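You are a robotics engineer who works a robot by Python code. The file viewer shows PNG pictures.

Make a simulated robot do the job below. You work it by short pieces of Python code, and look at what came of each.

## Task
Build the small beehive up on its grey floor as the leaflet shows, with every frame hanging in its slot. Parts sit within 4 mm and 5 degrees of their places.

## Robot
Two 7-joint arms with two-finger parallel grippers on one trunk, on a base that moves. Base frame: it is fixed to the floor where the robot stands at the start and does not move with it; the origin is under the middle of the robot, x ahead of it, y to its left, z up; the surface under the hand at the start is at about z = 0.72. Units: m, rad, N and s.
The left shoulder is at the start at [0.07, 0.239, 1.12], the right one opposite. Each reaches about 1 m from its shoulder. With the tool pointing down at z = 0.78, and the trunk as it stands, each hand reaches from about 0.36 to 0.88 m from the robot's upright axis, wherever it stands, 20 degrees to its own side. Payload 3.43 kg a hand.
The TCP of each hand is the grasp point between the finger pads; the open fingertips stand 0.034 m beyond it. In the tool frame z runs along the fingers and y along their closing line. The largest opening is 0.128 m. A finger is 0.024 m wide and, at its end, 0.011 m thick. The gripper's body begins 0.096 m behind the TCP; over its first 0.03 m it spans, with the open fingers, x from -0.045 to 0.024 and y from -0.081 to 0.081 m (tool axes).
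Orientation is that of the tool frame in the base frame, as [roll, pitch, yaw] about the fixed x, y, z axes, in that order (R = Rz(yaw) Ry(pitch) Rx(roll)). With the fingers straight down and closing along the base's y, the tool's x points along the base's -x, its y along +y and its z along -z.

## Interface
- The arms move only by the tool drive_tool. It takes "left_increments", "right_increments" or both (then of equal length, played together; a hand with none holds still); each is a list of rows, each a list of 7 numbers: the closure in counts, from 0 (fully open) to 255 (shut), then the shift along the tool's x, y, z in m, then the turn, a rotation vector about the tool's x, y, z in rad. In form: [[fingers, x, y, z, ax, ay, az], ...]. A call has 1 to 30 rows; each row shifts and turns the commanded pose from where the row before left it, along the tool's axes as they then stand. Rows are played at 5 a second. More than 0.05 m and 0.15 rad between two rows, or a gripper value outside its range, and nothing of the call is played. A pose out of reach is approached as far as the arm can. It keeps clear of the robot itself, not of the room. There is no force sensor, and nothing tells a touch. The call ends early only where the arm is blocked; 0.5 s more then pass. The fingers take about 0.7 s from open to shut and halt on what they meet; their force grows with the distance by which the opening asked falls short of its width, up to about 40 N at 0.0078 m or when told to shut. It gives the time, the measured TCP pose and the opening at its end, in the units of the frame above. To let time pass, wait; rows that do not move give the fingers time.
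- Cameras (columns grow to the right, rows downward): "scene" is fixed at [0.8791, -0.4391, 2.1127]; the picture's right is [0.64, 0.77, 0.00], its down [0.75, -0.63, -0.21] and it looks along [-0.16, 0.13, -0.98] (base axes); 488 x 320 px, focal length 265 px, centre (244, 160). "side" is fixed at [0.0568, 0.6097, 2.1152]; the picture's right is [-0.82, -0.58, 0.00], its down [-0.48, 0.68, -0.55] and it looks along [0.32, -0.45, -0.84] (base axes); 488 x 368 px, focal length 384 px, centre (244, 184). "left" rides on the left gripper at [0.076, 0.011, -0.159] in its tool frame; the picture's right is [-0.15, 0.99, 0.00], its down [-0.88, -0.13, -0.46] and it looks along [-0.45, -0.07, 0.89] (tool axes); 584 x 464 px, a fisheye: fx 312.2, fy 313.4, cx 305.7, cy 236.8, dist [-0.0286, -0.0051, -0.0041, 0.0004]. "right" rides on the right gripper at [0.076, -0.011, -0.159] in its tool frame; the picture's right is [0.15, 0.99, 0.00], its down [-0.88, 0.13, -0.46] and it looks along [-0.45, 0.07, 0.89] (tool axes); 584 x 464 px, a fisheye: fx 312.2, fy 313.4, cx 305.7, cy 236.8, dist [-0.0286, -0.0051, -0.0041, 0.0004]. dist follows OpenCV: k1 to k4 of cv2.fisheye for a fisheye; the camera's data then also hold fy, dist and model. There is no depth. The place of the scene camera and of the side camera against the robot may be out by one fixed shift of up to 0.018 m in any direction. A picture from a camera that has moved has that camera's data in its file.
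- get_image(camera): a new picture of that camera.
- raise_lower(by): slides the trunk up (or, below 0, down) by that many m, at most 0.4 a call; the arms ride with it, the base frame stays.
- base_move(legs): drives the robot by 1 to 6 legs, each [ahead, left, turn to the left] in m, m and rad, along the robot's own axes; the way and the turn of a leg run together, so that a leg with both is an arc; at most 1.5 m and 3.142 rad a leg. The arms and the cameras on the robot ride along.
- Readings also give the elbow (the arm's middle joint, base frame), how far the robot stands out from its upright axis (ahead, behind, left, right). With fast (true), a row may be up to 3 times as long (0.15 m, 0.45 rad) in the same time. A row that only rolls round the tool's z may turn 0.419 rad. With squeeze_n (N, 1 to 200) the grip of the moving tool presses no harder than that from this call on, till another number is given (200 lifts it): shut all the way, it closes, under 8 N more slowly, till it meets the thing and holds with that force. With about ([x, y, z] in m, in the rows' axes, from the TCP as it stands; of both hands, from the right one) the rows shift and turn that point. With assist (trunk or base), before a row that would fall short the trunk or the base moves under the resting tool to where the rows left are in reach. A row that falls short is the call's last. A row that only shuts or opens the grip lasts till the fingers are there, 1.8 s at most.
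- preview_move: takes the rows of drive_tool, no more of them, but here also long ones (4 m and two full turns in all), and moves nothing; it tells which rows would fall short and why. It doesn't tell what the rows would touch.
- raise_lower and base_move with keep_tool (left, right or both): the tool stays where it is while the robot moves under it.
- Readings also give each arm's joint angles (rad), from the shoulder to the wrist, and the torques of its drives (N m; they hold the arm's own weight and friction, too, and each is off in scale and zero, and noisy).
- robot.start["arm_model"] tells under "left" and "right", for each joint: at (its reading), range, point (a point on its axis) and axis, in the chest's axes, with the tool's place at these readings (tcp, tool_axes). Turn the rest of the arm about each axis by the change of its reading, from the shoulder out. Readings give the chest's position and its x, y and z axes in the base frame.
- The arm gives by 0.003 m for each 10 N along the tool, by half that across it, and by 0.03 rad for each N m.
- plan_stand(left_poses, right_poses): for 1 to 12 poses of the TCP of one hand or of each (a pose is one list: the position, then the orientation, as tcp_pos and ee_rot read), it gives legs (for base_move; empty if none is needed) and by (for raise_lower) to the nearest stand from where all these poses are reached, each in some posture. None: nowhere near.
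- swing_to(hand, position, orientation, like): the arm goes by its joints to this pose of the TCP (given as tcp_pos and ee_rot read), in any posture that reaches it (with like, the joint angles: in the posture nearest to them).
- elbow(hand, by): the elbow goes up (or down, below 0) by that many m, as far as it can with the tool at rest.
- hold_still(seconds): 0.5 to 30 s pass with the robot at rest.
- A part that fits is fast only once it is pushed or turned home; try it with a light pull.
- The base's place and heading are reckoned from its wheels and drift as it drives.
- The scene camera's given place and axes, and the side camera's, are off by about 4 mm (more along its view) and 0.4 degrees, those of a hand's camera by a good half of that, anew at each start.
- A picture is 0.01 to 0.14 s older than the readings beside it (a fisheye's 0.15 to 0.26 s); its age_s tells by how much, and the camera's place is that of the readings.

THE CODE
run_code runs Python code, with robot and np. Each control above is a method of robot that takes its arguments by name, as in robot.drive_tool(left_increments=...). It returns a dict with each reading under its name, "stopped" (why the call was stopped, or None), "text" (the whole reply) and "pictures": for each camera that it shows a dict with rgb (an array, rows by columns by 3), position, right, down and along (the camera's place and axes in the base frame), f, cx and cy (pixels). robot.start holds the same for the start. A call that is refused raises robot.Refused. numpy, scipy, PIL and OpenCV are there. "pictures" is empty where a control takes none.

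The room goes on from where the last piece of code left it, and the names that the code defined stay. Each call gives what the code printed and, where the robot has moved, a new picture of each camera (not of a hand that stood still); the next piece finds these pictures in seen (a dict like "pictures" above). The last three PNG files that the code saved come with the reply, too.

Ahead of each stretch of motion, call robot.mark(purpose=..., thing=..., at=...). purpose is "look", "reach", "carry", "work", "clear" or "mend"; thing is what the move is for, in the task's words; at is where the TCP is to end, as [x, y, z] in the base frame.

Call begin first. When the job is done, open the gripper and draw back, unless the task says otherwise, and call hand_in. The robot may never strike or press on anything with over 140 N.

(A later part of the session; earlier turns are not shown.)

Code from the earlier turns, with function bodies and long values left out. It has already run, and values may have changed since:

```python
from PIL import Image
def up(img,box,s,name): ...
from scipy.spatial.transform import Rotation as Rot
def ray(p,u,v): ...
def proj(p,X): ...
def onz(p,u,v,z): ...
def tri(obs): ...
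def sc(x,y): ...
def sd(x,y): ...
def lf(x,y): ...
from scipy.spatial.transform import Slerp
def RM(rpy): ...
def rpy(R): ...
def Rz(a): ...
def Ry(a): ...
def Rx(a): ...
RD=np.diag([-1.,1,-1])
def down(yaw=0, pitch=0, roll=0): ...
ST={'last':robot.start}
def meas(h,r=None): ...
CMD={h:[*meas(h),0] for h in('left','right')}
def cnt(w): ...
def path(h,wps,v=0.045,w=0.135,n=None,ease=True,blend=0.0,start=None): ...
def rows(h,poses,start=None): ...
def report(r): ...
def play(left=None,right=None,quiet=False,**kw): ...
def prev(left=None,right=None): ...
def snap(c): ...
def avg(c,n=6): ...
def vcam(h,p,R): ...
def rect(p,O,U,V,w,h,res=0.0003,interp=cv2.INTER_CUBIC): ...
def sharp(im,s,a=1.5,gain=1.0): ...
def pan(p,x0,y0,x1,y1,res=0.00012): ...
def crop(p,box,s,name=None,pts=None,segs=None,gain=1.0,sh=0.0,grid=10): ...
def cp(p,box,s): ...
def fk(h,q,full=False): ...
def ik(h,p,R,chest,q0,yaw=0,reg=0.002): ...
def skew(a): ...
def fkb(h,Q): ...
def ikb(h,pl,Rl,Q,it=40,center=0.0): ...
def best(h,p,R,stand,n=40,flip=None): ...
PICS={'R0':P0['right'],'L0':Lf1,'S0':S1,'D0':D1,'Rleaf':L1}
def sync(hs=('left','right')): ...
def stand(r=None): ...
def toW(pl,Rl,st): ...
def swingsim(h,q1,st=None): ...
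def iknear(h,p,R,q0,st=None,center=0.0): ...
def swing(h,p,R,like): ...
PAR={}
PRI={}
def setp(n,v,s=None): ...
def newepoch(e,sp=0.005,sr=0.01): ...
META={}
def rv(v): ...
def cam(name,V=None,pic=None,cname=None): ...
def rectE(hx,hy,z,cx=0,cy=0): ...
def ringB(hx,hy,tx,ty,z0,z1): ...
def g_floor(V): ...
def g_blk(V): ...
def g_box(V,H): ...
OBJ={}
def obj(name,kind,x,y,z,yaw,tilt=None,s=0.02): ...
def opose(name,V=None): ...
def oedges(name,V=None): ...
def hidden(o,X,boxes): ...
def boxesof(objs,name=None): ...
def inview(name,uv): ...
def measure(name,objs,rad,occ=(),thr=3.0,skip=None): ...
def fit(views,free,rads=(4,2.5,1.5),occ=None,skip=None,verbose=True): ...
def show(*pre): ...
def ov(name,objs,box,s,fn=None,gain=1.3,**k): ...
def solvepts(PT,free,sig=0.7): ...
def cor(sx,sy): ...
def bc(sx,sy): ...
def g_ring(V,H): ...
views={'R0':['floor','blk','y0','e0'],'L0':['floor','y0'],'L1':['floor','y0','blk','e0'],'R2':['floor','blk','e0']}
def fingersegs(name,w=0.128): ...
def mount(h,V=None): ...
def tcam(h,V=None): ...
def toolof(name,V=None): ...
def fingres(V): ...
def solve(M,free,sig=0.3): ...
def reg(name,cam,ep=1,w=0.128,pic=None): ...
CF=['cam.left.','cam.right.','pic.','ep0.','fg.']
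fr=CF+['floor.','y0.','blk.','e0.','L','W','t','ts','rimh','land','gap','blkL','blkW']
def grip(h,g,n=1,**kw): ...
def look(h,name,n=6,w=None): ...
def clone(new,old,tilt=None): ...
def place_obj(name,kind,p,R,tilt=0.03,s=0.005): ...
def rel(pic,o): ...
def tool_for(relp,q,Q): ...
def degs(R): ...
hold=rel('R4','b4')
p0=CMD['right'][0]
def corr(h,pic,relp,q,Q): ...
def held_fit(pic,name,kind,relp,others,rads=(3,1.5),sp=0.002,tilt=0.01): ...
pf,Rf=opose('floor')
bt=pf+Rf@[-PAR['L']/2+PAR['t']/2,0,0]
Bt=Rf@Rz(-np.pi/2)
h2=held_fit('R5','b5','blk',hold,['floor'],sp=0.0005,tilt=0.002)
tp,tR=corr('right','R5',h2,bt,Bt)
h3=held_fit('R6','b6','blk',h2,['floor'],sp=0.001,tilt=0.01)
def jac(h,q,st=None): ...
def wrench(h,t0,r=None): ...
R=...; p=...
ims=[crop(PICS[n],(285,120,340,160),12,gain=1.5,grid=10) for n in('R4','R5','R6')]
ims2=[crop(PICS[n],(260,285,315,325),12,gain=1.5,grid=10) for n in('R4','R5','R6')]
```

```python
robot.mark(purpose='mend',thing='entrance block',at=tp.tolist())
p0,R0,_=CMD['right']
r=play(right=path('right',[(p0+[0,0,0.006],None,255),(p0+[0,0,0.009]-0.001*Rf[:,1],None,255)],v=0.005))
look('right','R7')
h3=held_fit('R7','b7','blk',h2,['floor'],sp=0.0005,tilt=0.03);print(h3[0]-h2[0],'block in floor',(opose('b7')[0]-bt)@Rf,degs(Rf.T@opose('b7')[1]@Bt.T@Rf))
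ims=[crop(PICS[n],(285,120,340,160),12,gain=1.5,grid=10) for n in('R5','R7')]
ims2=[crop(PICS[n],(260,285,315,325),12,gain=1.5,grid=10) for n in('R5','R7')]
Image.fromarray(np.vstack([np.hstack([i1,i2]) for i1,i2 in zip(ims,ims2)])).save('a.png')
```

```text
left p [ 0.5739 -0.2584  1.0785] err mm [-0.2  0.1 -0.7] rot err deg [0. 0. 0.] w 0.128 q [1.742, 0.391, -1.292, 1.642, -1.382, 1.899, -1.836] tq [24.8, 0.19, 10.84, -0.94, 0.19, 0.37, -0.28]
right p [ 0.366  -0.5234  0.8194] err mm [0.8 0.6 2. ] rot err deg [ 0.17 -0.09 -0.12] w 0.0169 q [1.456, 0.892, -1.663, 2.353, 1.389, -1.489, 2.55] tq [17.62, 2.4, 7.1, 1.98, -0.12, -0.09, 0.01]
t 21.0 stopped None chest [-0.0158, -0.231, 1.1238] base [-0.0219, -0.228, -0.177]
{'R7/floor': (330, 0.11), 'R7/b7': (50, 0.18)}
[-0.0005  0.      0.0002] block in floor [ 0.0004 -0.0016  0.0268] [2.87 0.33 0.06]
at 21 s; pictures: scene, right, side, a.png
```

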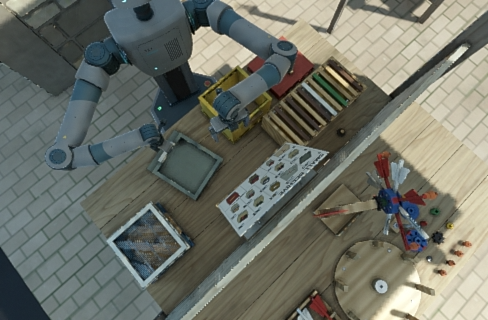

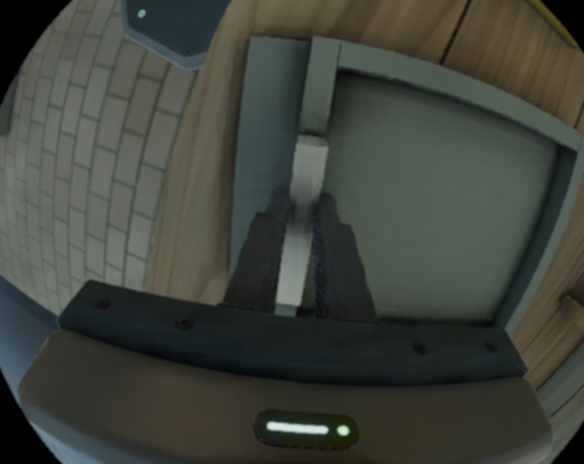

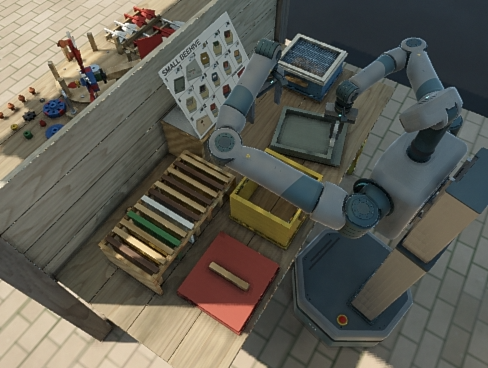

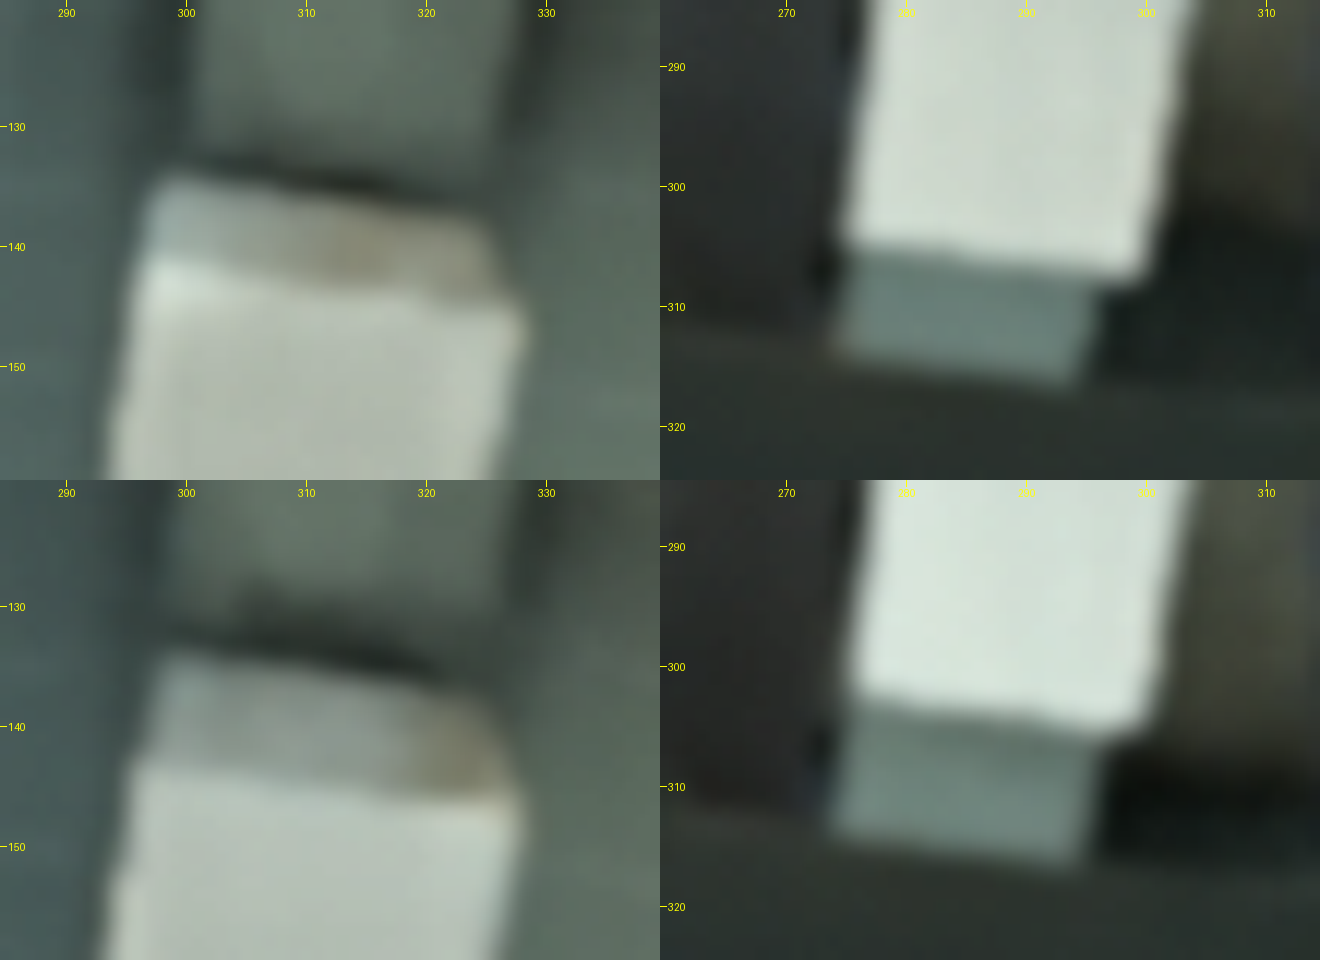

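```python
tp,tR=corr('right','R7',h3,bt-0.0003*Rf[:,1],Bt);print(tp-CMD['right'][0],degs(tR@CMD['right'][1].T))
robot.mark(purpose='carry',thing='entrance block',at=tp.tolist())
tq0=np.array([16.9,2.0,7.1,1.9,-0.2,0.0,0.03])
r=play(right=path('right',[(tp+[0,0,0.0235],tR,255),(tp+[0,0,0.019],tR,255)],v=0.005,w=0.025))
F=wrench('right',tq0);print(F)
if F[2]<6:
    r=play(right=path('right',[(tp+[0,0,0.0],tR,255)],v=0.008));print(wrench('right',tq0))
look('right','R8')
h4=held_fit('R8','b8','blk',h3,['floor'],sp=0.001,tilt=0.03);print(h4[0]-h3[0],'block in floor',(opose('b8')[0]-bt)@Rf,degs(Rf.T@opose('b8')[1]@Bt.T@Rf))
```

```text
[-0.0012  0.002  -0.0276] [-2.63 -1.2  -0.06]
left p [ 0.5739 -0.2585  1.0783] err mm [-0.2  0.  -0.9] rot err deg [0. 0. 0.] w 0.128 q [1.742, 0.391, -1.292, 1.642, -1.382, 1.899, -1.836] tq [25.08, -0.24, 10.73, -0.82, 0.27, 0.38, -0.31]
right p [ 0.3659 -0.5214  0.8078] err mm [ 1.8  0.6 -1. ] rot err deg [-0.05  0.24  0.05] w 0.0169 q [1.445, 0.857, -1.686, 2.363, 1.332, -1.524, 2.601] tq [16.86, 2.5, 7.04, 2.2, -0.32, 0.07, 0.01]
t 22.3 stopped None chest [-0.0158, -0.2311, 1.1238] base [-0.0219, -0.2281, -0.177]
[ 1.41  1.36  0.26 -0.36  0.46 -0.05]
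left p [ 0.5739 -0.2584  1.0783] err mm [-0.2  0.1 -0.9] rot err deg [0. 0. 0.] w 0.128 q [1.742, 0.391, -1.292, 1.642, -1.382, 1.899, -1.836] tq [25.13, 0.06, 10.73, -0.85, 0.22, 0.36, -0.32]
right p [ 0.3653 -0.5204  0.7906] err mm [1.2 1.6 0.8] rot err deg [-0.01  0.13  0.06] w 0.0169 q [1.407, 0.855, -1.702, 2.351, 1.283, -1.506, 2.597] tq [16.92, 2.16, 6.42, 2.32, -0.25, 0.03, 0.06]
t 23.4 stopped None chest [-0.0158, -0.2311, 1.1238] base [-0.0219, -0.228, -0.177]
[ 1.85  0.31  1.08 -0.07  0.5   0.  ]
{'R8/floor': (299, 0.11), 'R8/b8': (50, 0.1)}
[-0.      0.0001  0.0004] block in floor [ 0.0004 -0.0008  0.0006] [-0.19  0.58  0.05]
at 23 s; pictures: scene, right, side
```

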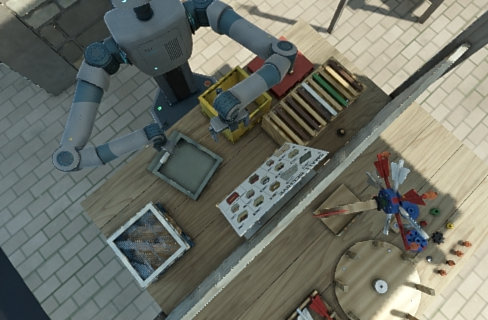

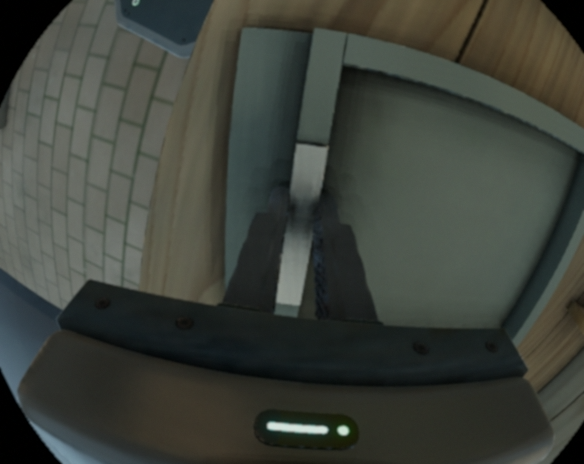

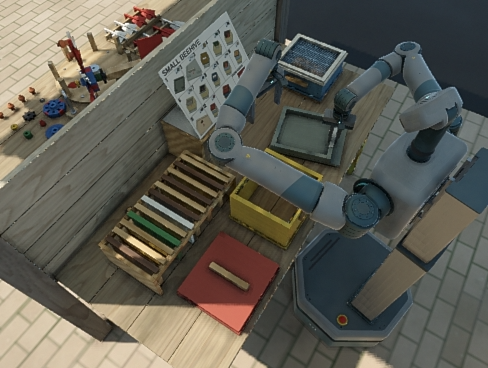

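```python
p0,R0,_=CMD['right']
r=play(right=[(p0-[0,0,0.001],R0,255)],quiet=True);print(wrench('right',tq0))
robot.mark(purpose='clear',thing='entrance block',at=(p0+[0,0,0.14]).tolist())
r=grip('right',cnt(0.05),quiet=True)
def trunk(by,**k):
    z0=ST['last']['chest position'][2]
    r=robot.raise_lower(by=by,**k);ST['last']=r;dz=r['chest position'][2]-z0
    if not k:
        for h in CMD: CMD[h][0]=CMD[h][0]+[0,0,dz]
    report(r);return r
r=trunk(0.14)
look('right','R9');look('left','L2')
place_obj('b9','blk',bt,Bt,None,0.003)
fit({'R9':['floor','b9'],'L2':['floor','b9','y0']},['pic.','b9.'],rads=(3,1.5));print((opose('b9')[0]-bt)@Rf,degs(opose('b9')[1]@Bt.T))
ov('R9',['b9'],(180,0,500,330),3.5,'a.png')
```

```text
[ 2.56  1.46  0.73 -0.33  0.71 -0.  ]
left p [ 0.5736 -0.259   1.2183] err mm [-0.5 -0.5 -0.4] rot err deg [0. 0. 0.] w 0.128 q [1.745, 0.391, -1.295, 1.644, -1.377, 1.897, -1.836] tq [25.37, 0.52, 10.67, -1.12, 0.29, 0.42, -0.25]
right p [ 0.3647 -0.5213  0.9293] err mm [0.6 0.7 1. ] rot err deg [ 0.08  0.22 -0.06] w 0.0496 q [1.419, 0.857, -1.716, 2.353, 1.286, -1.497, 2.599] tq [17.8, 1.76, 6.8, 2.89, -0.14, -0.16, 0.14]
t 26.8 stopped None chest [-0.0141, -0.2305, 1.2633] base [-0.0219, -0.228, -0.177]
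{'R9/floor': (425, 0.17), 'R9/b9': (97, 0.17), 'L2/floor': (338, 0.07), 'L2/b9': (48, 0.16), 'L2/y0': (250, 0.12)}
[-0.0008 -0.0012 -0.0019] [ 0.  0. -0.]
at 27 s; pictures: scene, right, left, side, a.png
```

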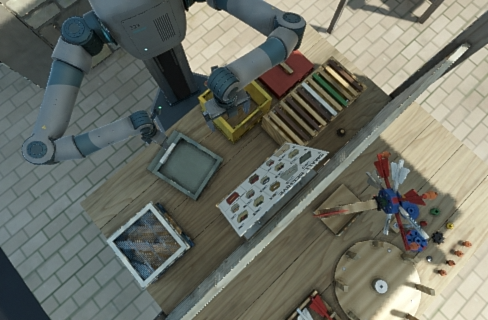

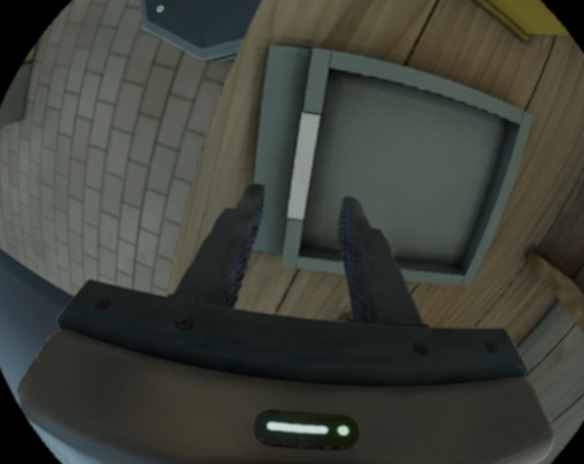

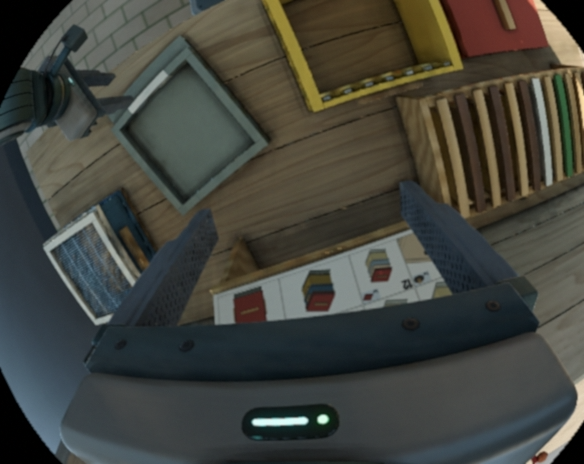

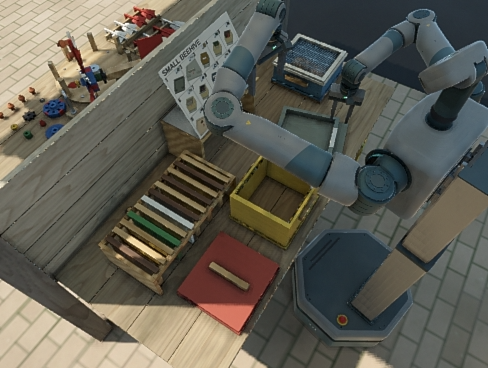

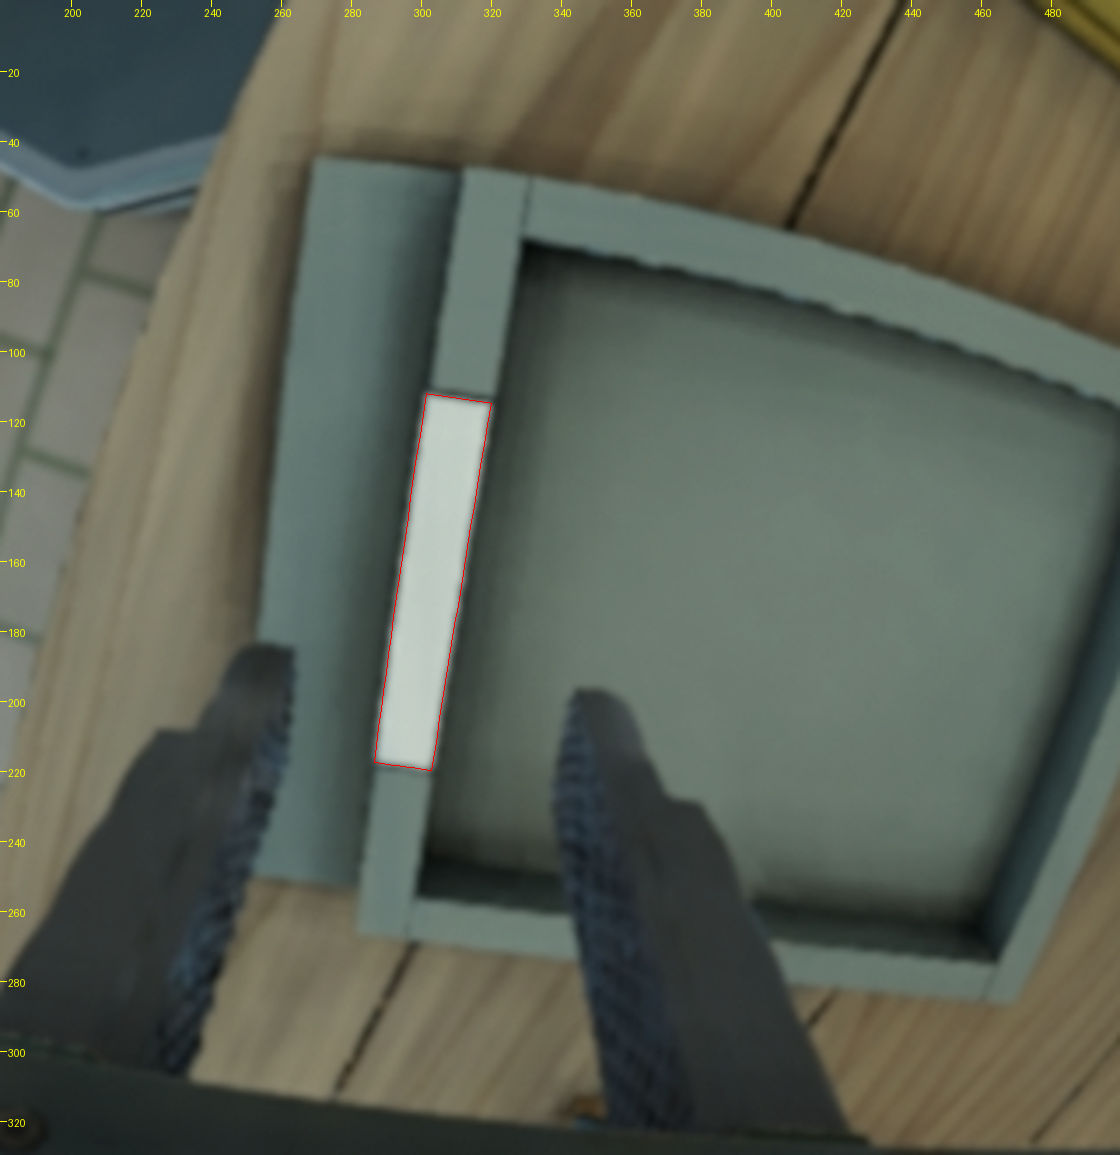

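```python
views.update(R7=['floor'],R9=['floor','b9'],L2=['floor','b9','y0','e0'])
OCC={'R5':['b5'],'R7':['b7']}
fr=CF+['floor.','y0.','blk.','b9.','e0.','L','W','t','ts','rimh','land','gap','blkL','blkW']
M=fit(views,fr,rads=(1.5,1.2),occ=OCC,verbose=False)
show('cam.left.','cam.right.','floor.','y0.','b9.','L','W','t','ts','rimh','gap','blkL')
pf,Rf=opose('floor');py,Ry0=opose('y0');print((opose('b9')[0]-pf)@Rf,-PAR['L']/2+PAR['t']/2)
GD=0.011
def boxhands(p,R):
    Rt=R@Rz(-np.pi/2)@RD;d=PAR['L']/2-PAR['t']/2
    return {'left':(p+R@[d,0,-GD],Rt),'right':(p+R@[-d,0,-GD],Rt)}
y0yaw=PAR['y0.c'];fyaw=PAR['floor.c']
st=stand();qs={'left':[1.4,0.9,-1.6,2.3,1.4,-1.4,1.4],'right':ST['last']['right_joint angles']}
key=[(py+[0,0,0.1],y0yaw),(py,y0yaw),(py+[0,0,0.075],y0yaw)]
A=py+[0,0,0.075];B=np.r_[pf[:2],A[2]]
for s in np.linspace(0.2,1,5): key.append((A+s*(B-A),y0yaw+(fyaw-y0yaw)*np.clip((s-0.2)/0.8,0,1)))
key.append((np.r_[pf[:2],0.93],fyaw))
for h in('left','right'):
    q=qs[h]
    for p,c in key:
        tp_,tR_=boxhands(p,Rz(c))[h];q,e=iknear(h,tp_,tR_,q,st,0.2)
        print(h,tp_.round(3),q.round(2),round(e*1e3,1),toW(fkb(h,q[None])[2][:,3],np.eye(3),st)[0].round(2))
tp_,tR_=boxhands(py+[0,0,0.16],Ry0)['left']
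ql,e=iknear('left',tp_,tR_,qs['left'],st,0.2);print(ql);swingsim('left',ql)
```

```text
cam.left.0=0.1(0.3) cam.left.1=-1.0(0.6) cam.left.2=-2.1(1.2) cam.left.3=0.16(0.07) cam.left.4=0.12(0.07) cam.left.5=0.02(0.07)
cam.right.0=3.5(0.3) cam.right.1=0.1(0.6) cam.right.2=2.0(1.1) cam.right.3=-0.08(0.06) cam.right.4=-0.25(0.06) cam.right.5=-0.21(0.06)
floor.x=487.2(0.5) floor.y=-496.4(0.5) floor.z=770.7(1.2) floor.c=18.16(0.07)
y0.x=403.3(0.7) y0.y=-103.6(0.6) y0.z=888.9(1.2) y0.c=92.68(0.08)
b9.x=368.2(0.5) b9.y=-536.5(0.6) b9.z=769.1(1.4) b9.c=-71.86(0.20)
L=267.7(0.3)
W=251.8(0.3)
t=18.2(0.0)
ts=9.5(0.1)
rimh=28.4(0.3)
gap=121.2(0.3)
blkL=117.9(0.3)
[-0.1256 -0.001  -0.0015] -0.12478018114563921
left [0.397 0.021 0.978] [ 1.5   1.23 -1.69  2.51  1.41 -1.48  1.52] 2.3 [[0.33 0.35 1.25]]
left [0.397 0.021 0.878] [ 1.27  1.19 -1.77  2.43  1.13 -1.35  1.53] 0.0 [[0.34 0.34 1.2 ]]
left [0.397 0.021 0.953] [ 1.45  1.22 -1.72  2.5   1.33 -1.45  1.52] 0.0 [[0.33 0.35 1.24]]
left [ 0.414 -0.058  0.953] [ 1.51  0.97 -1.78  2.45  1.35 -1.44  1.72] 0.0 [[0.42 0.28 1.24]]
left [ 0.471 -0.141  0.953] [ 1.57  0.72 -1.81  2.22  1.43 -1.38  1.4 ] 0.0 [[0.48 0.19 1.26]]
left [ 0.524 -0.237  0.953] [ 1.59  0.48 -1.81  1.93  1.51 -1.35  1.03] 0.0 [[0.51 0.09 1.27]]
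left [ 0.57  -0.343  0.953] [ 1.58  0.22 -1.8   1.58  1.58 -1.35  0.6 ] 0.0 [[ 0.52 -0.02  1.26]]
left [ 0.606 -0.458  0.953] [ 1.53 -0.07 -1.74  1.1   1.62 -1.4   0.09] 0.0 [[ 0.5  -0.14  1.24]]
left [ 0.606 -0.458  0.919] [ 1.47 -0.08 -1.74  1.07  1.56 -1.39  0.08] 0.0 [[ 0.5  -0.14  1.22]]
right [ 0.409 -0.228  0.978] [ 1.61  0.09 -1.76  2.    1.53 -1.38  1.69] 0.0 [[ 0.43 -0.56  1.28]]
right [ 0.409 -0.228  0.878] [ 1.43  0.08 -1.85  1.93  1.33 -1.35  1.67] 0.0 [[ 0.43 -0.56  1.2 ]]
right [ 0.409 -0.228  0.953] [ 1.57  0.09 -1.79  1.99  1.49 -1.37  1.69] 0.0 [[ 0.43 -0.56  1.26]]
right [ 0.426 -0.307  0.953] [ 1.6   0.27 -1.83  2.06  1.48 -1.33  1.57] 0.0 [[ 0.41 -0.63  1.27]]
right [ 0.403 -0.381  0.953] [ 1.61  0.46 -1.85  2.2   1.44 -1.33  1.85] 0.0 [[ 0.37 -0.71  1.27]]
right [ 0.383 -0.442  0.953] [ 1.6   0.64 -1.86  2.3   1.41 -1.35  2.1 ] 0.0 [[ 0.33 -0.77  1.27]]
right [ 0.371 -0.493  0.953] [ 1.58  0.79 -1.85  2.34  1.39 -1.37  2.32] 0.0 [[ 0.28 -0.81  1.26]]
right [ 0.369 -0.535  0.953] [ 1.56  0.91 -1.81  2.33  1.39 -1.39  2.52] 0.0 [[ 0.24 -0.84  1.25]]
right [ 0.369 -0.535  0.919] [ 1.45  0.9  -1.79  2.3   1.31 -1.39  2.51] 0.0 [[ 0.24 -0.84  1.22]]
[ 1.6851  1.2355 -1.6669  2.5133  1.6051 -1.5489  1.5156]
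[ 0.571 -0.256  1.223] z [ 0. -0. -1.] elb [0.51 0.06 1.34]
[ 0.49  -0.308  1.23 ] z [-0.31 -0.38 -0.87] elb [0.5  0.1  1.34]
[ 0.436 -0.342  1.289] z [-0.51 -0.69 -0.51] elb [0.49 0.14 1.33]
[ 0.443 -0.354  1.36 ] z [-0.42 -0.9  -0.11] elb [0.47 0.18 1.32]
[ 0.508 -0.338  1.386] z [-0.06 -0.99  0.11] elb [0.45 0.22 1.31]
[ 0.583 -0.289  1.334] z [ 0.35 -0.94 -0.01] elb [0.43 0.26 1.3 ]
[ 0.604 -0.206  1.219] z [ 0.56 -0.73 -0.4 ] elb [0.4  0.29 1.3 ]
[ 0.538 -0.098  1.099] z [ 0.42 -0.39 -0.82] elb [0.37 0.33 1.29]
[0.403 0.022 1.038] z [ 0. -0. -1.] elb [0.33 0.35 1.28]
at 27 s; pictures: none, as the robot has not moved
```

```python
GO=0.025
def boxhands(p,R):
    Rt=R@Rz(-np.pi/2)@RD;d=PAR['L']/2-PAR['t']/2
    return {'left':(p+R@[d,-GO,-GD],Rt),'right':(p+R@[-d,GO,-GD],Rt)}
H0=boxhands(py,Ry0)
tg=H0['left'][0]+[0.03,0,0.13]
ql,e=iknear('left',tg,H0['left'][1],[1.6,1.05,-1.75,2.35,1.5,-1.45,1.5],st,0.1);print(tg,ql,e)
robot.mark(purpose='reach',thing='yellow box',at=H0['left'][0].tolist())
try:
    r=swing('left',tg,H0['left'][1],ql);look('left','L3')
except robot.Refused as ex: print('refused',ex)
```

```text
[0.4524 0.0222 1.0079] [ 1.6694  1.1909 -1.7601  2.3632  1.5296 -1.4785  1.3944] 4.266523205956396e-16
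left p [0.4528 0.0217 1.0079] err mm [ 0.4 -0.5 -0. ] rot err deg [-0.04  0.06 -0.07] w 0.128 q [1.614, 1.199, -1.689, 2.367, 1.524, -1.504, 1.393] tq [13.9, -0.86, 9.79, 0.06, 0.26, 0.26, -0.29]
right p [ 0.3659 -0.5216  0.9295] err mm [1.8 0.4 1.2] rot err deg [-0.08  0.17  0.05] w 0.0496 q [1.417, 0.855, -1.717, 2.349, 1.285, -1.496, 2.595] tq [17.24, 2.43, 6.98, 2.43, -0.2, -0.05, 0.08]
t 33.2 stopped None chest [-0.0155, -0.2285, 1.2647] base [-0.0219, -0.228, -0.177]
at 33 s; pictures: scene, left, side
```

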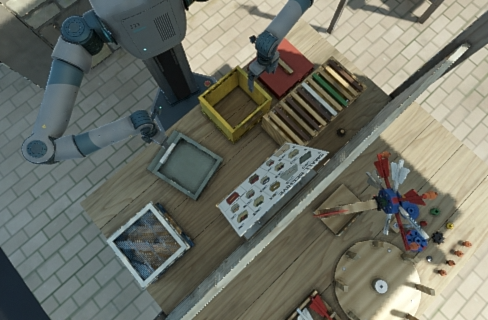

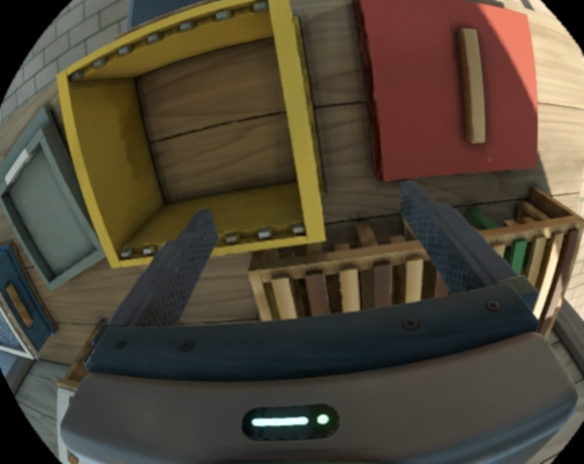

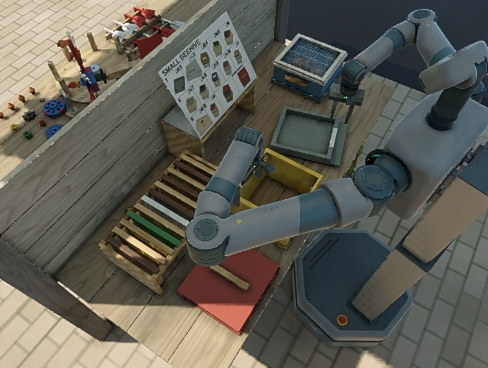

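```python
views.update(L3=['y0','floor'])
fit({'L3':['y0']},['pic.'],rads=(4,2),verbose=False)
M=fit(views,fr,rads=(1.5,1.2),occ=OCC,verbose=False)
show('cam.left.','floor.','y0.','L','W','t','ts','pic.L3.')
pf,Rf=opose('floor');py,Ry0=opose('y0');H0=boxhands(py,Ry0)
def osegs(o,E,col='cyan'):
    p,R=opose(o);return [(p+R@np.array(A),p+R@np.array(B),col) for A,B in E]
sk=osegs('y0',rectE(PAR['L']/2+0.007,PAR['W']/2+0.007,0.72-py[2]))+osegs('y0',rectE(PAR['L']/2-0.018,PAR['W']/2-0.018,0.728-py[2]),'lime')
crop(cam('L3'),(40,0,350,280),5,'a.png',segs=sk,gain=1.4,sh=0.5,grid=20)
crop(cam('R0'),(390,50,584,290),6,'b.png',segs=sk,gain=1.4,sh=0.5,grid=20)
def boxpath(p0,c0,p1,c1,n,lift0=0.03,clear=0.075):
    out=[];A=p0+[0,0,lift0];zc=p0[2]+clear
    for dz in(0.008,0.02): out.append((p0+[0,0,dz],c0))
    for s in np.linspace(0,1,n+1)[1:]:
        u=s*s*(3-2*s)*0.6+0.4*s
        p=A+u*(p1-A);k=np.clip(u/0.2,0,1);p[2]=A[2]+(zc-A[2])*k*(2-k)+(p1[2]-zc)*np.clip((u-0.8)/0.2,0,1)
        v=np.clip((u-0.2)/0.8,0,1);out.append((p,c0+(c1-c0)*v))
    return out
BP=boxpath(py,PAR['y0.c'],np.r_[pf[:2],0.952],PAR['floor.c'],19)
wl=[(H0['left'][0]+[0,0,0.06],H0['left'][1],cnt(0.05)),(*H0['left'],cnt(0.05))]
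wr=[(CMD['right'][0]+[0.005,0.08,0.03],Slerp([0,1],Rot.from_matrix([CMD['right'][1],H0['right'][1]]))(0.27).as_matrix(),cnt(0.05)),(H0['right'][0]+[0,0,0.085],H0['right'][1],cnt(0.05)),(H0['right'][0]+[0,0,0.06],H0['right'][1],cnt(0.05))]
pl=[wl[0]]*3+[wl[1]]+[(*boxhands(p,Rz(c))['left'],255) for p,c in BP]
pr=wr+[(*H0['right'],0)]+[(*boxhands(p,Rz(c))['right'],255) for p,c in BP]
r=prev(left=pl,right=pr)
print(max(np.linalg.norm(x[1:4]) for x in rows('left',pl)[4:]),max(np.linalg.norm(x[4:]) for x in rows('left',pl)[4:]))
```

```text
cam.left.0=0.1(0.3) cam.left.1=-1.0(0.6) cam.left.2=-1.8(1.2) cam.left.3=0.15(0.07) cam.left.4=0.11(0.06) cam.left.5=0.04(0.06)
floor.x=487.3(0.5) floor.y=-496.6(0.4) floor.z=770.9(1.2) floor.c=18.15(0.06)
y0.x=403.4(0.6) y0.y=-104.1(0.5) y0.z=889.0(1.2) y0.c=92.69(0.07)
L=267.5(0.3)
W=251.6(0.3)
t=18.2(0.0)
ts=9.4(0.1)
pic.L3.0=-0.1(0.5) pic.L3.1=0.7(0.5) pic.L3.2=-0.4(0.4) pic.L3.3=0.02(0.05) pic.L3.4=-0.02(0.06) pic.L3.5=-0.06(0.05)
every row is in reach
0.03955047112471059 0.11119156928670089
at 33 s; pictures: scene, side, a.png, b.png
```

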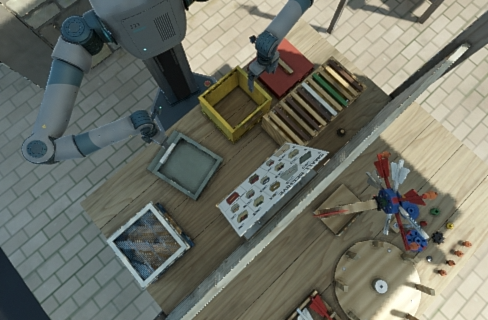

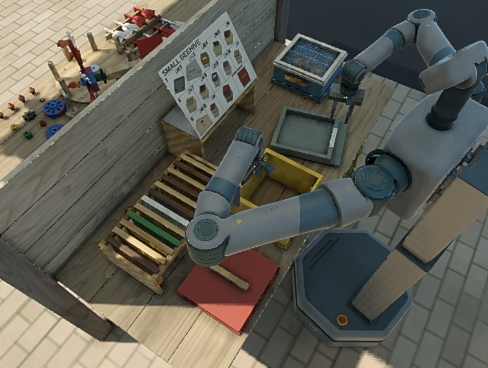

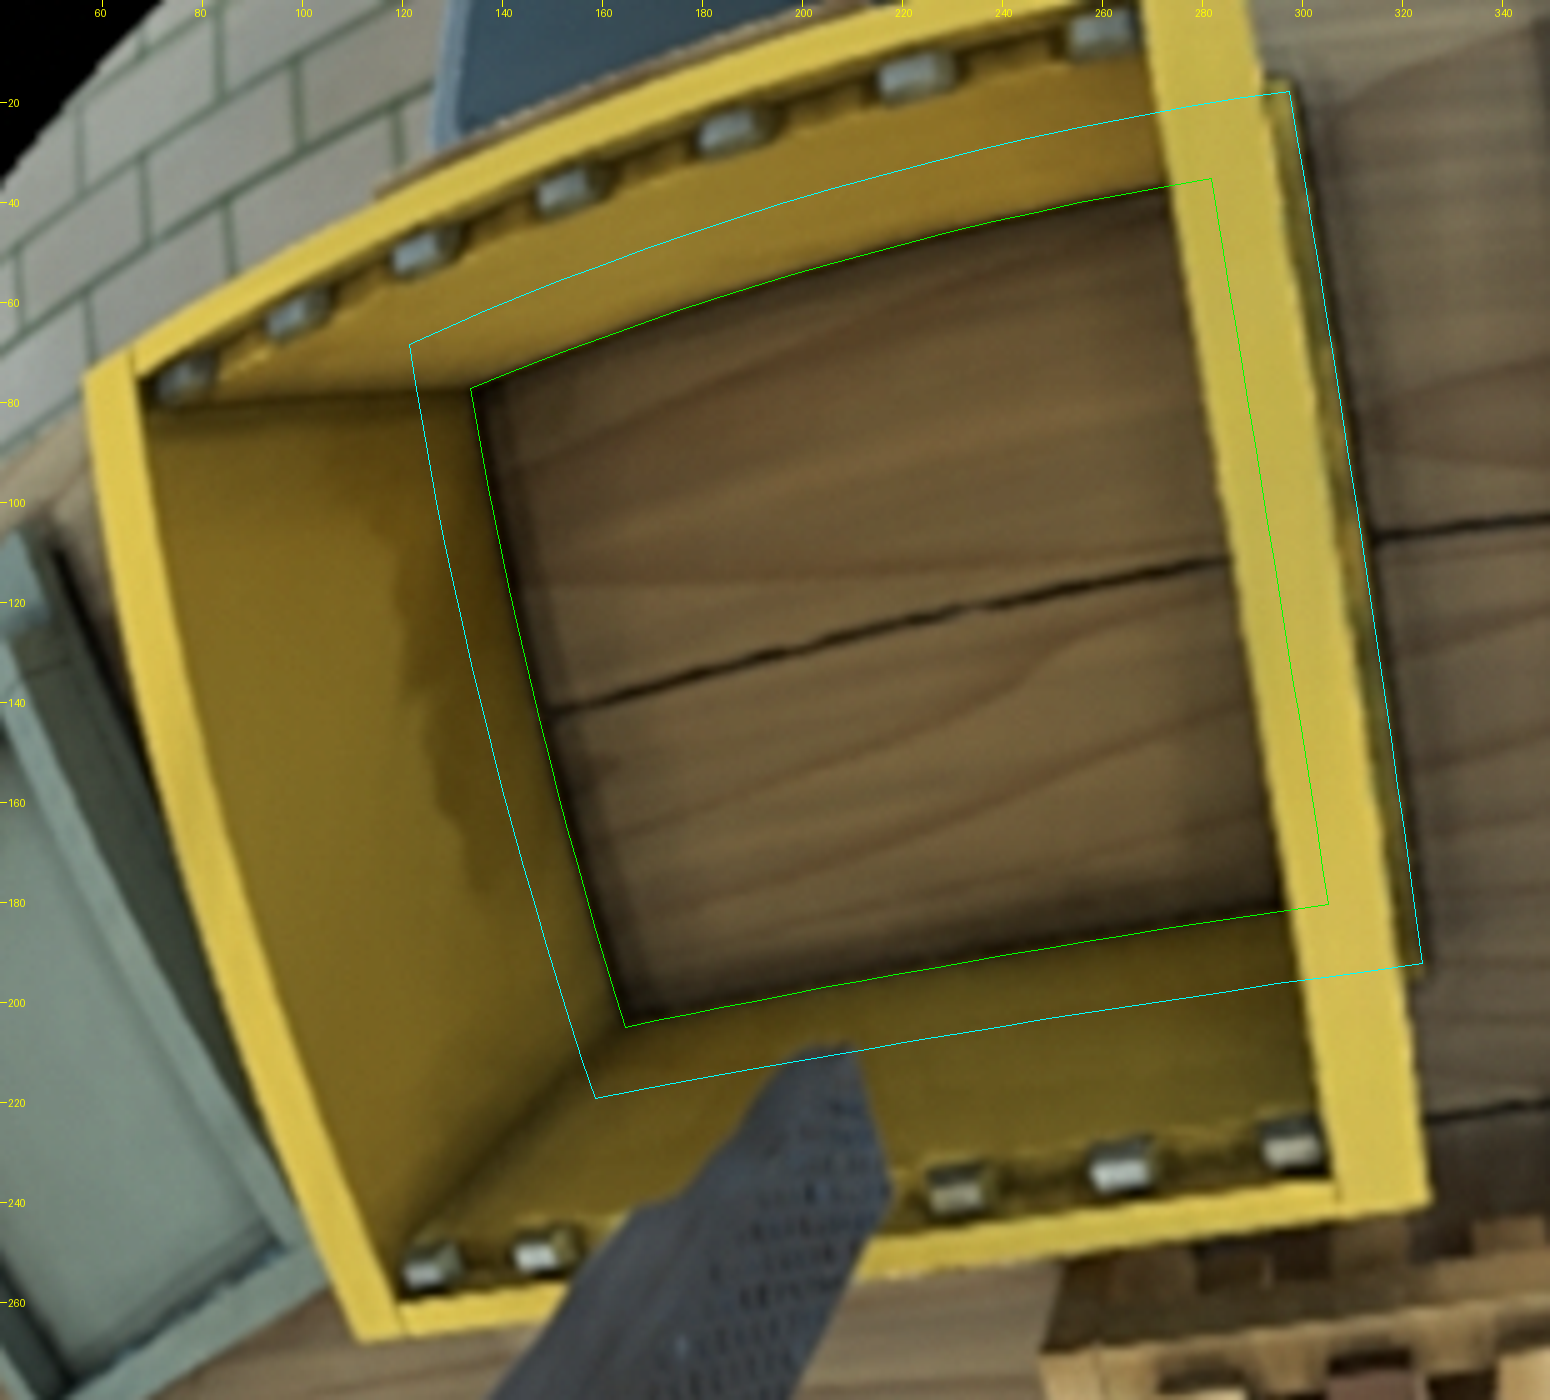

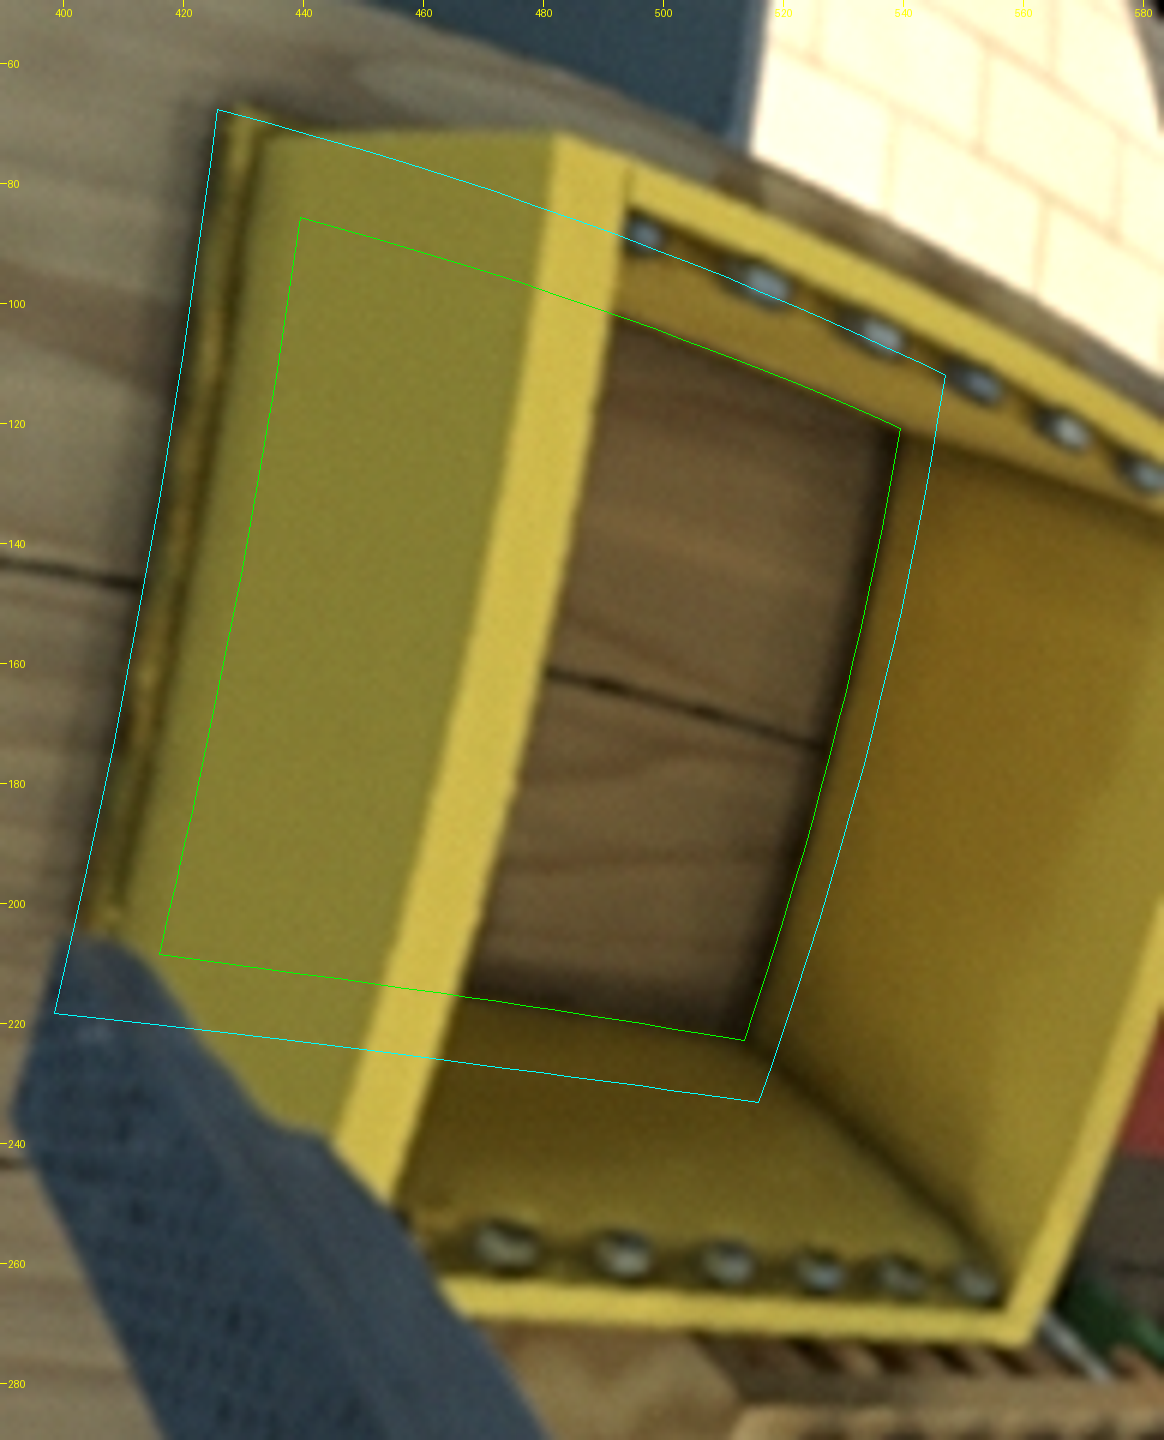

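```python
robot.mark(purpose='reach',thing='yellow box',at=H0['right'][0].tolist())
pr=path('right',wr+[(*H0['right'],cnt(0.05))],blend=0.7)
pl=path('left',wl,blend=0.7,n=len(pr))
r=play(left=pl,right=pr)
look('left','L4');look('right','R10')
fit({'L4':['y0'],'R10':['y0','floor']},['pic.'],rads=(4,2,1.5))
tg={}
for h,n in(('left','L4'),('right','R10')):
    p,R=toolof(n);d=H0[h][0]-p;print(h,'off',d*1e3,degs(H0[h][1]@R.T))
    tg[h]=[(CMD[h][0]+d*[1,1,0],CMD[h][1],cnt(0.035)),(CMD[h][0]+d*[1,1,0],CMD[h][1],255)]
TQ={h:np.array(r[h+'_joint torques']) for h in CMD}
if all(np.linalg.norm(tg[h][0][0]-CMD[h][0])<0.004 for h in tg):
    r=play(**tg)
    look('left','L5');look('right','R11')
    for h in CMD: print(h,wrench(h,TQ[h]))
```

```text
left p [0.4231 0.0213 0.8778] err mm [ 0.5 -0.3 -0.2] rot err deg [-0.31 -0.13 -0.02] w 0.0501 q [1.361, 1.166, -1.854, 2.361, 1.159, -1.302, 1.487] tq [12.88, 3.29, 8.67, 2.64, 0.28, 0.32, -0.31]
right p [ 0.3854 -0.2279  0.8797] err mm [1.1 1.9 1.7] rot err deg [ 0.1  -0.11  0.21] w 0.0496 q [1.368, 0.099, -1.801, 2.007, 1.276, -1.433, 1.724] tq [21.01, -0.24, 7.49, 3.13, -0.21, -0.02, 0.11]
t 37.2 stopped None chest [-0.0157, -0.2281, 1.2667] base [-0.0219, -0.228, -0.177]
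{'L4/y0': (171, 0.26), 'R10/y0': (169, 0.23), 'R10/floor': (281, 0.15)}
left off [ 0.4145  1.0849 -0.481 ] [0.27 0.04 0.09]
right off [-0.7862 -1.8388 -2.6537] [-0.17  0.06 -0.06]
left p [0.423  0.022  0.8767] err mm [ 0.  -0.7 -1.3] rot err deg [-0.21 -0.01 -0.02] w 0.018 q [1.361, 1.166, -1.854, 2.361, 1.162, -1.306, 1.487] tq [14.03, 3.54, 9.87, 1.69, 0.1, -0.12, -0.33]
right p [ 0.3842 -0.2289  0.8799] err mm [0.7 2.7 1.9] rot err deg [-0.03 -0.    0.21] w 0.0178 q [1.368, 0.103, -1.801, 2.011, 1.274, -1.433, 1.726] tq [20.24, 1.43, 6.66, 4.02, 0.37, -0.79, 0.11]
t 38.0 stopped None chest [-0.0153, -0.2277, 1.2666] base [-0.0219, -0.228, -0.177]
left [-3.53 -0.45 -2.92 -0.35 -0.71  0.02]
right [ 2.55  5.07 -1.11 -0.33  0.18 -0.  ]
at 38 s; pictures: scene, right, left, side
```

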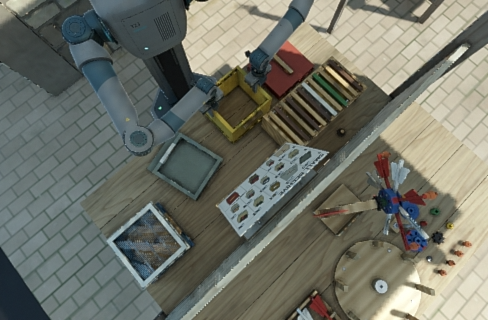

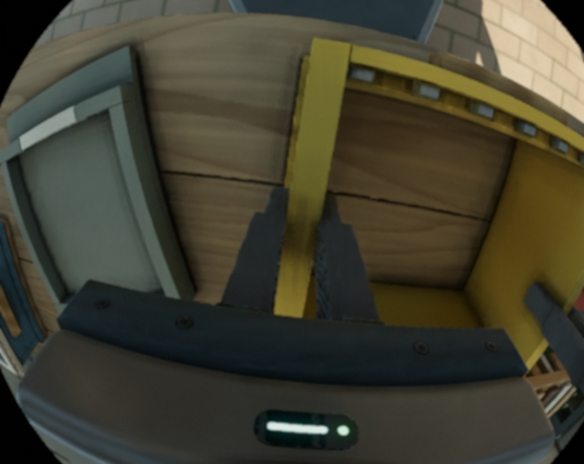

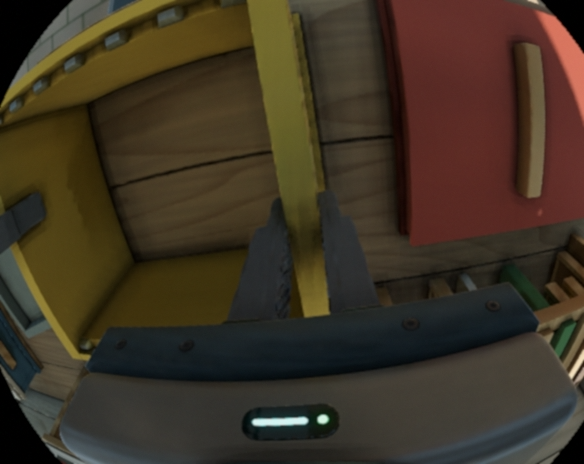

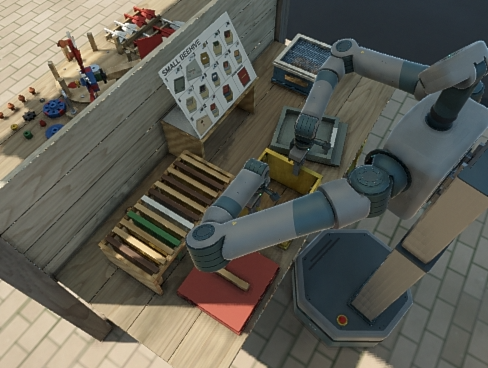

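```python
def g_box(V,H):
    hx,hy=V['L']/2,V['W']/2;t=V['t']
    return rectE(hx,hy,0)+rectE(hx-t,hy-V['ts'],0)+rectE(hx-t,hy-t,-H),ringB(hx,hy,t,V['ts'],-H,0)+ringB(hx,hy,t,t,-H,-0.016)+ringB(hx+0.0075,hy+0.0075,0.0075,0.0075,-H-0.007,-H+0.006)
views.update(L4=['y0'],R10=['y0','floor'])
fr=fr+['yH']
M=fit(views,fr,rads=(2,1.2),occ=OCC,verbose=False);show('yH','floor.','y0.','cam.left.','cam.right.')
fit({'L5':['y0'],'R11':['y0','floor']},['pic.'],rads=(3,1.5))
pf,Rf=opose('floor');py,Ry0=opose('y0')
HB={'left':rel('L5','y0'),'right':rel('R11','y0')}
C0={h:(CMD[h][0].copy(),CMD[h][1].copy()) for h in CMD}
B0={h:0.5*(toolof(n)[0]+CMD[h][0]) for h,n in(('left','L5'),('right','R11'))}
def rigid(h,p,R,p0,R0):
    D=R@R0.T;return (C0[h][0]+(p+D@(B0[h]-p0))-B0[h],D@C0[h][1],255)
BP=boxpath(py,PAR['y0.c'],np.r_[pf[:2],0.953],PAR['floor.c'],21)
pl=[rigid('left',p,Rz(c),py,Ry0) for p,c in BP];pr=[rigid('right',p,Rz(c),py,Ry0) for p,c in BP]
r=prev(left=pl,right=pr)
if 'every row' in r['text']:
    robot.mark(purpose='carry',thing='yellow box',at=(pr[-1][0]-[0,0,0.022]).tolist())
    r=play(left=pl,right=pr)
    look('left','L6');look('right','R12')
```

```text
yH=158.8(0.2)
floor.x=487.5(0.4) floor.y=-496.6(0.4) floor.z=770.8(1.2) floor.c=18.12(0.05)
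y0.x=403.4(0.5) y0.y=-103.6(0.4) y0.z=888.8(1.1) y0.c=92.65(0.06)
cam.left.0=0.1(0.3) cam.left.1=-1.5(0.5) cam.left.2=-2.5(1.1) cam.left.3=0.01(0.05) cam.left.4=0.10(0.05) cam.left.5=0.09(0.06)
cam.right.0=3.5(0.3) cam.right.1=-0.2(0.5) cam.right.2=2.0(1.1) cam.right.3=-0.19(0.05) cam.right.4=-0.24(0.05) cam.right.5=-0.14(0.05)
{'L5/y0': (284, 0.14), 'R11/y0': (260, 0.12), 'R11/floor': (309, 0.13)}
every row is in reach
left p [ 0.6123 -0.4823  0.9427] err mm [-2.  -0.7  0.5] rot err deg [ 0.64 -0.31  0.02] w 0.018 q [1.491, -0.134, -1.682, 0.99, 1.548, -1.447, 0.056] tq [31.55, -2.7, 12.83, 1.46, 1.04, 0.27, -0.26]
right p [ 0.3594 -0.5135  0.9417] err mm [-0.  -0.6 -0.5] rot err deg [ 0.28 -0.67  0.02] w 0.0178 q [1.438, 0.867, -1.693, 2.375, 1.337, -1.477, 2.599] tq [18.43, 1.51, 8.12, 1.46, -0.56, 0.25, 0.04]
t 43.2 stopped None chest [-0.0139, -0.2329, 1.2621] base [-0.0219, -0.2281, -0.177]
at 43 s; pictures: scene, right, left, side
```

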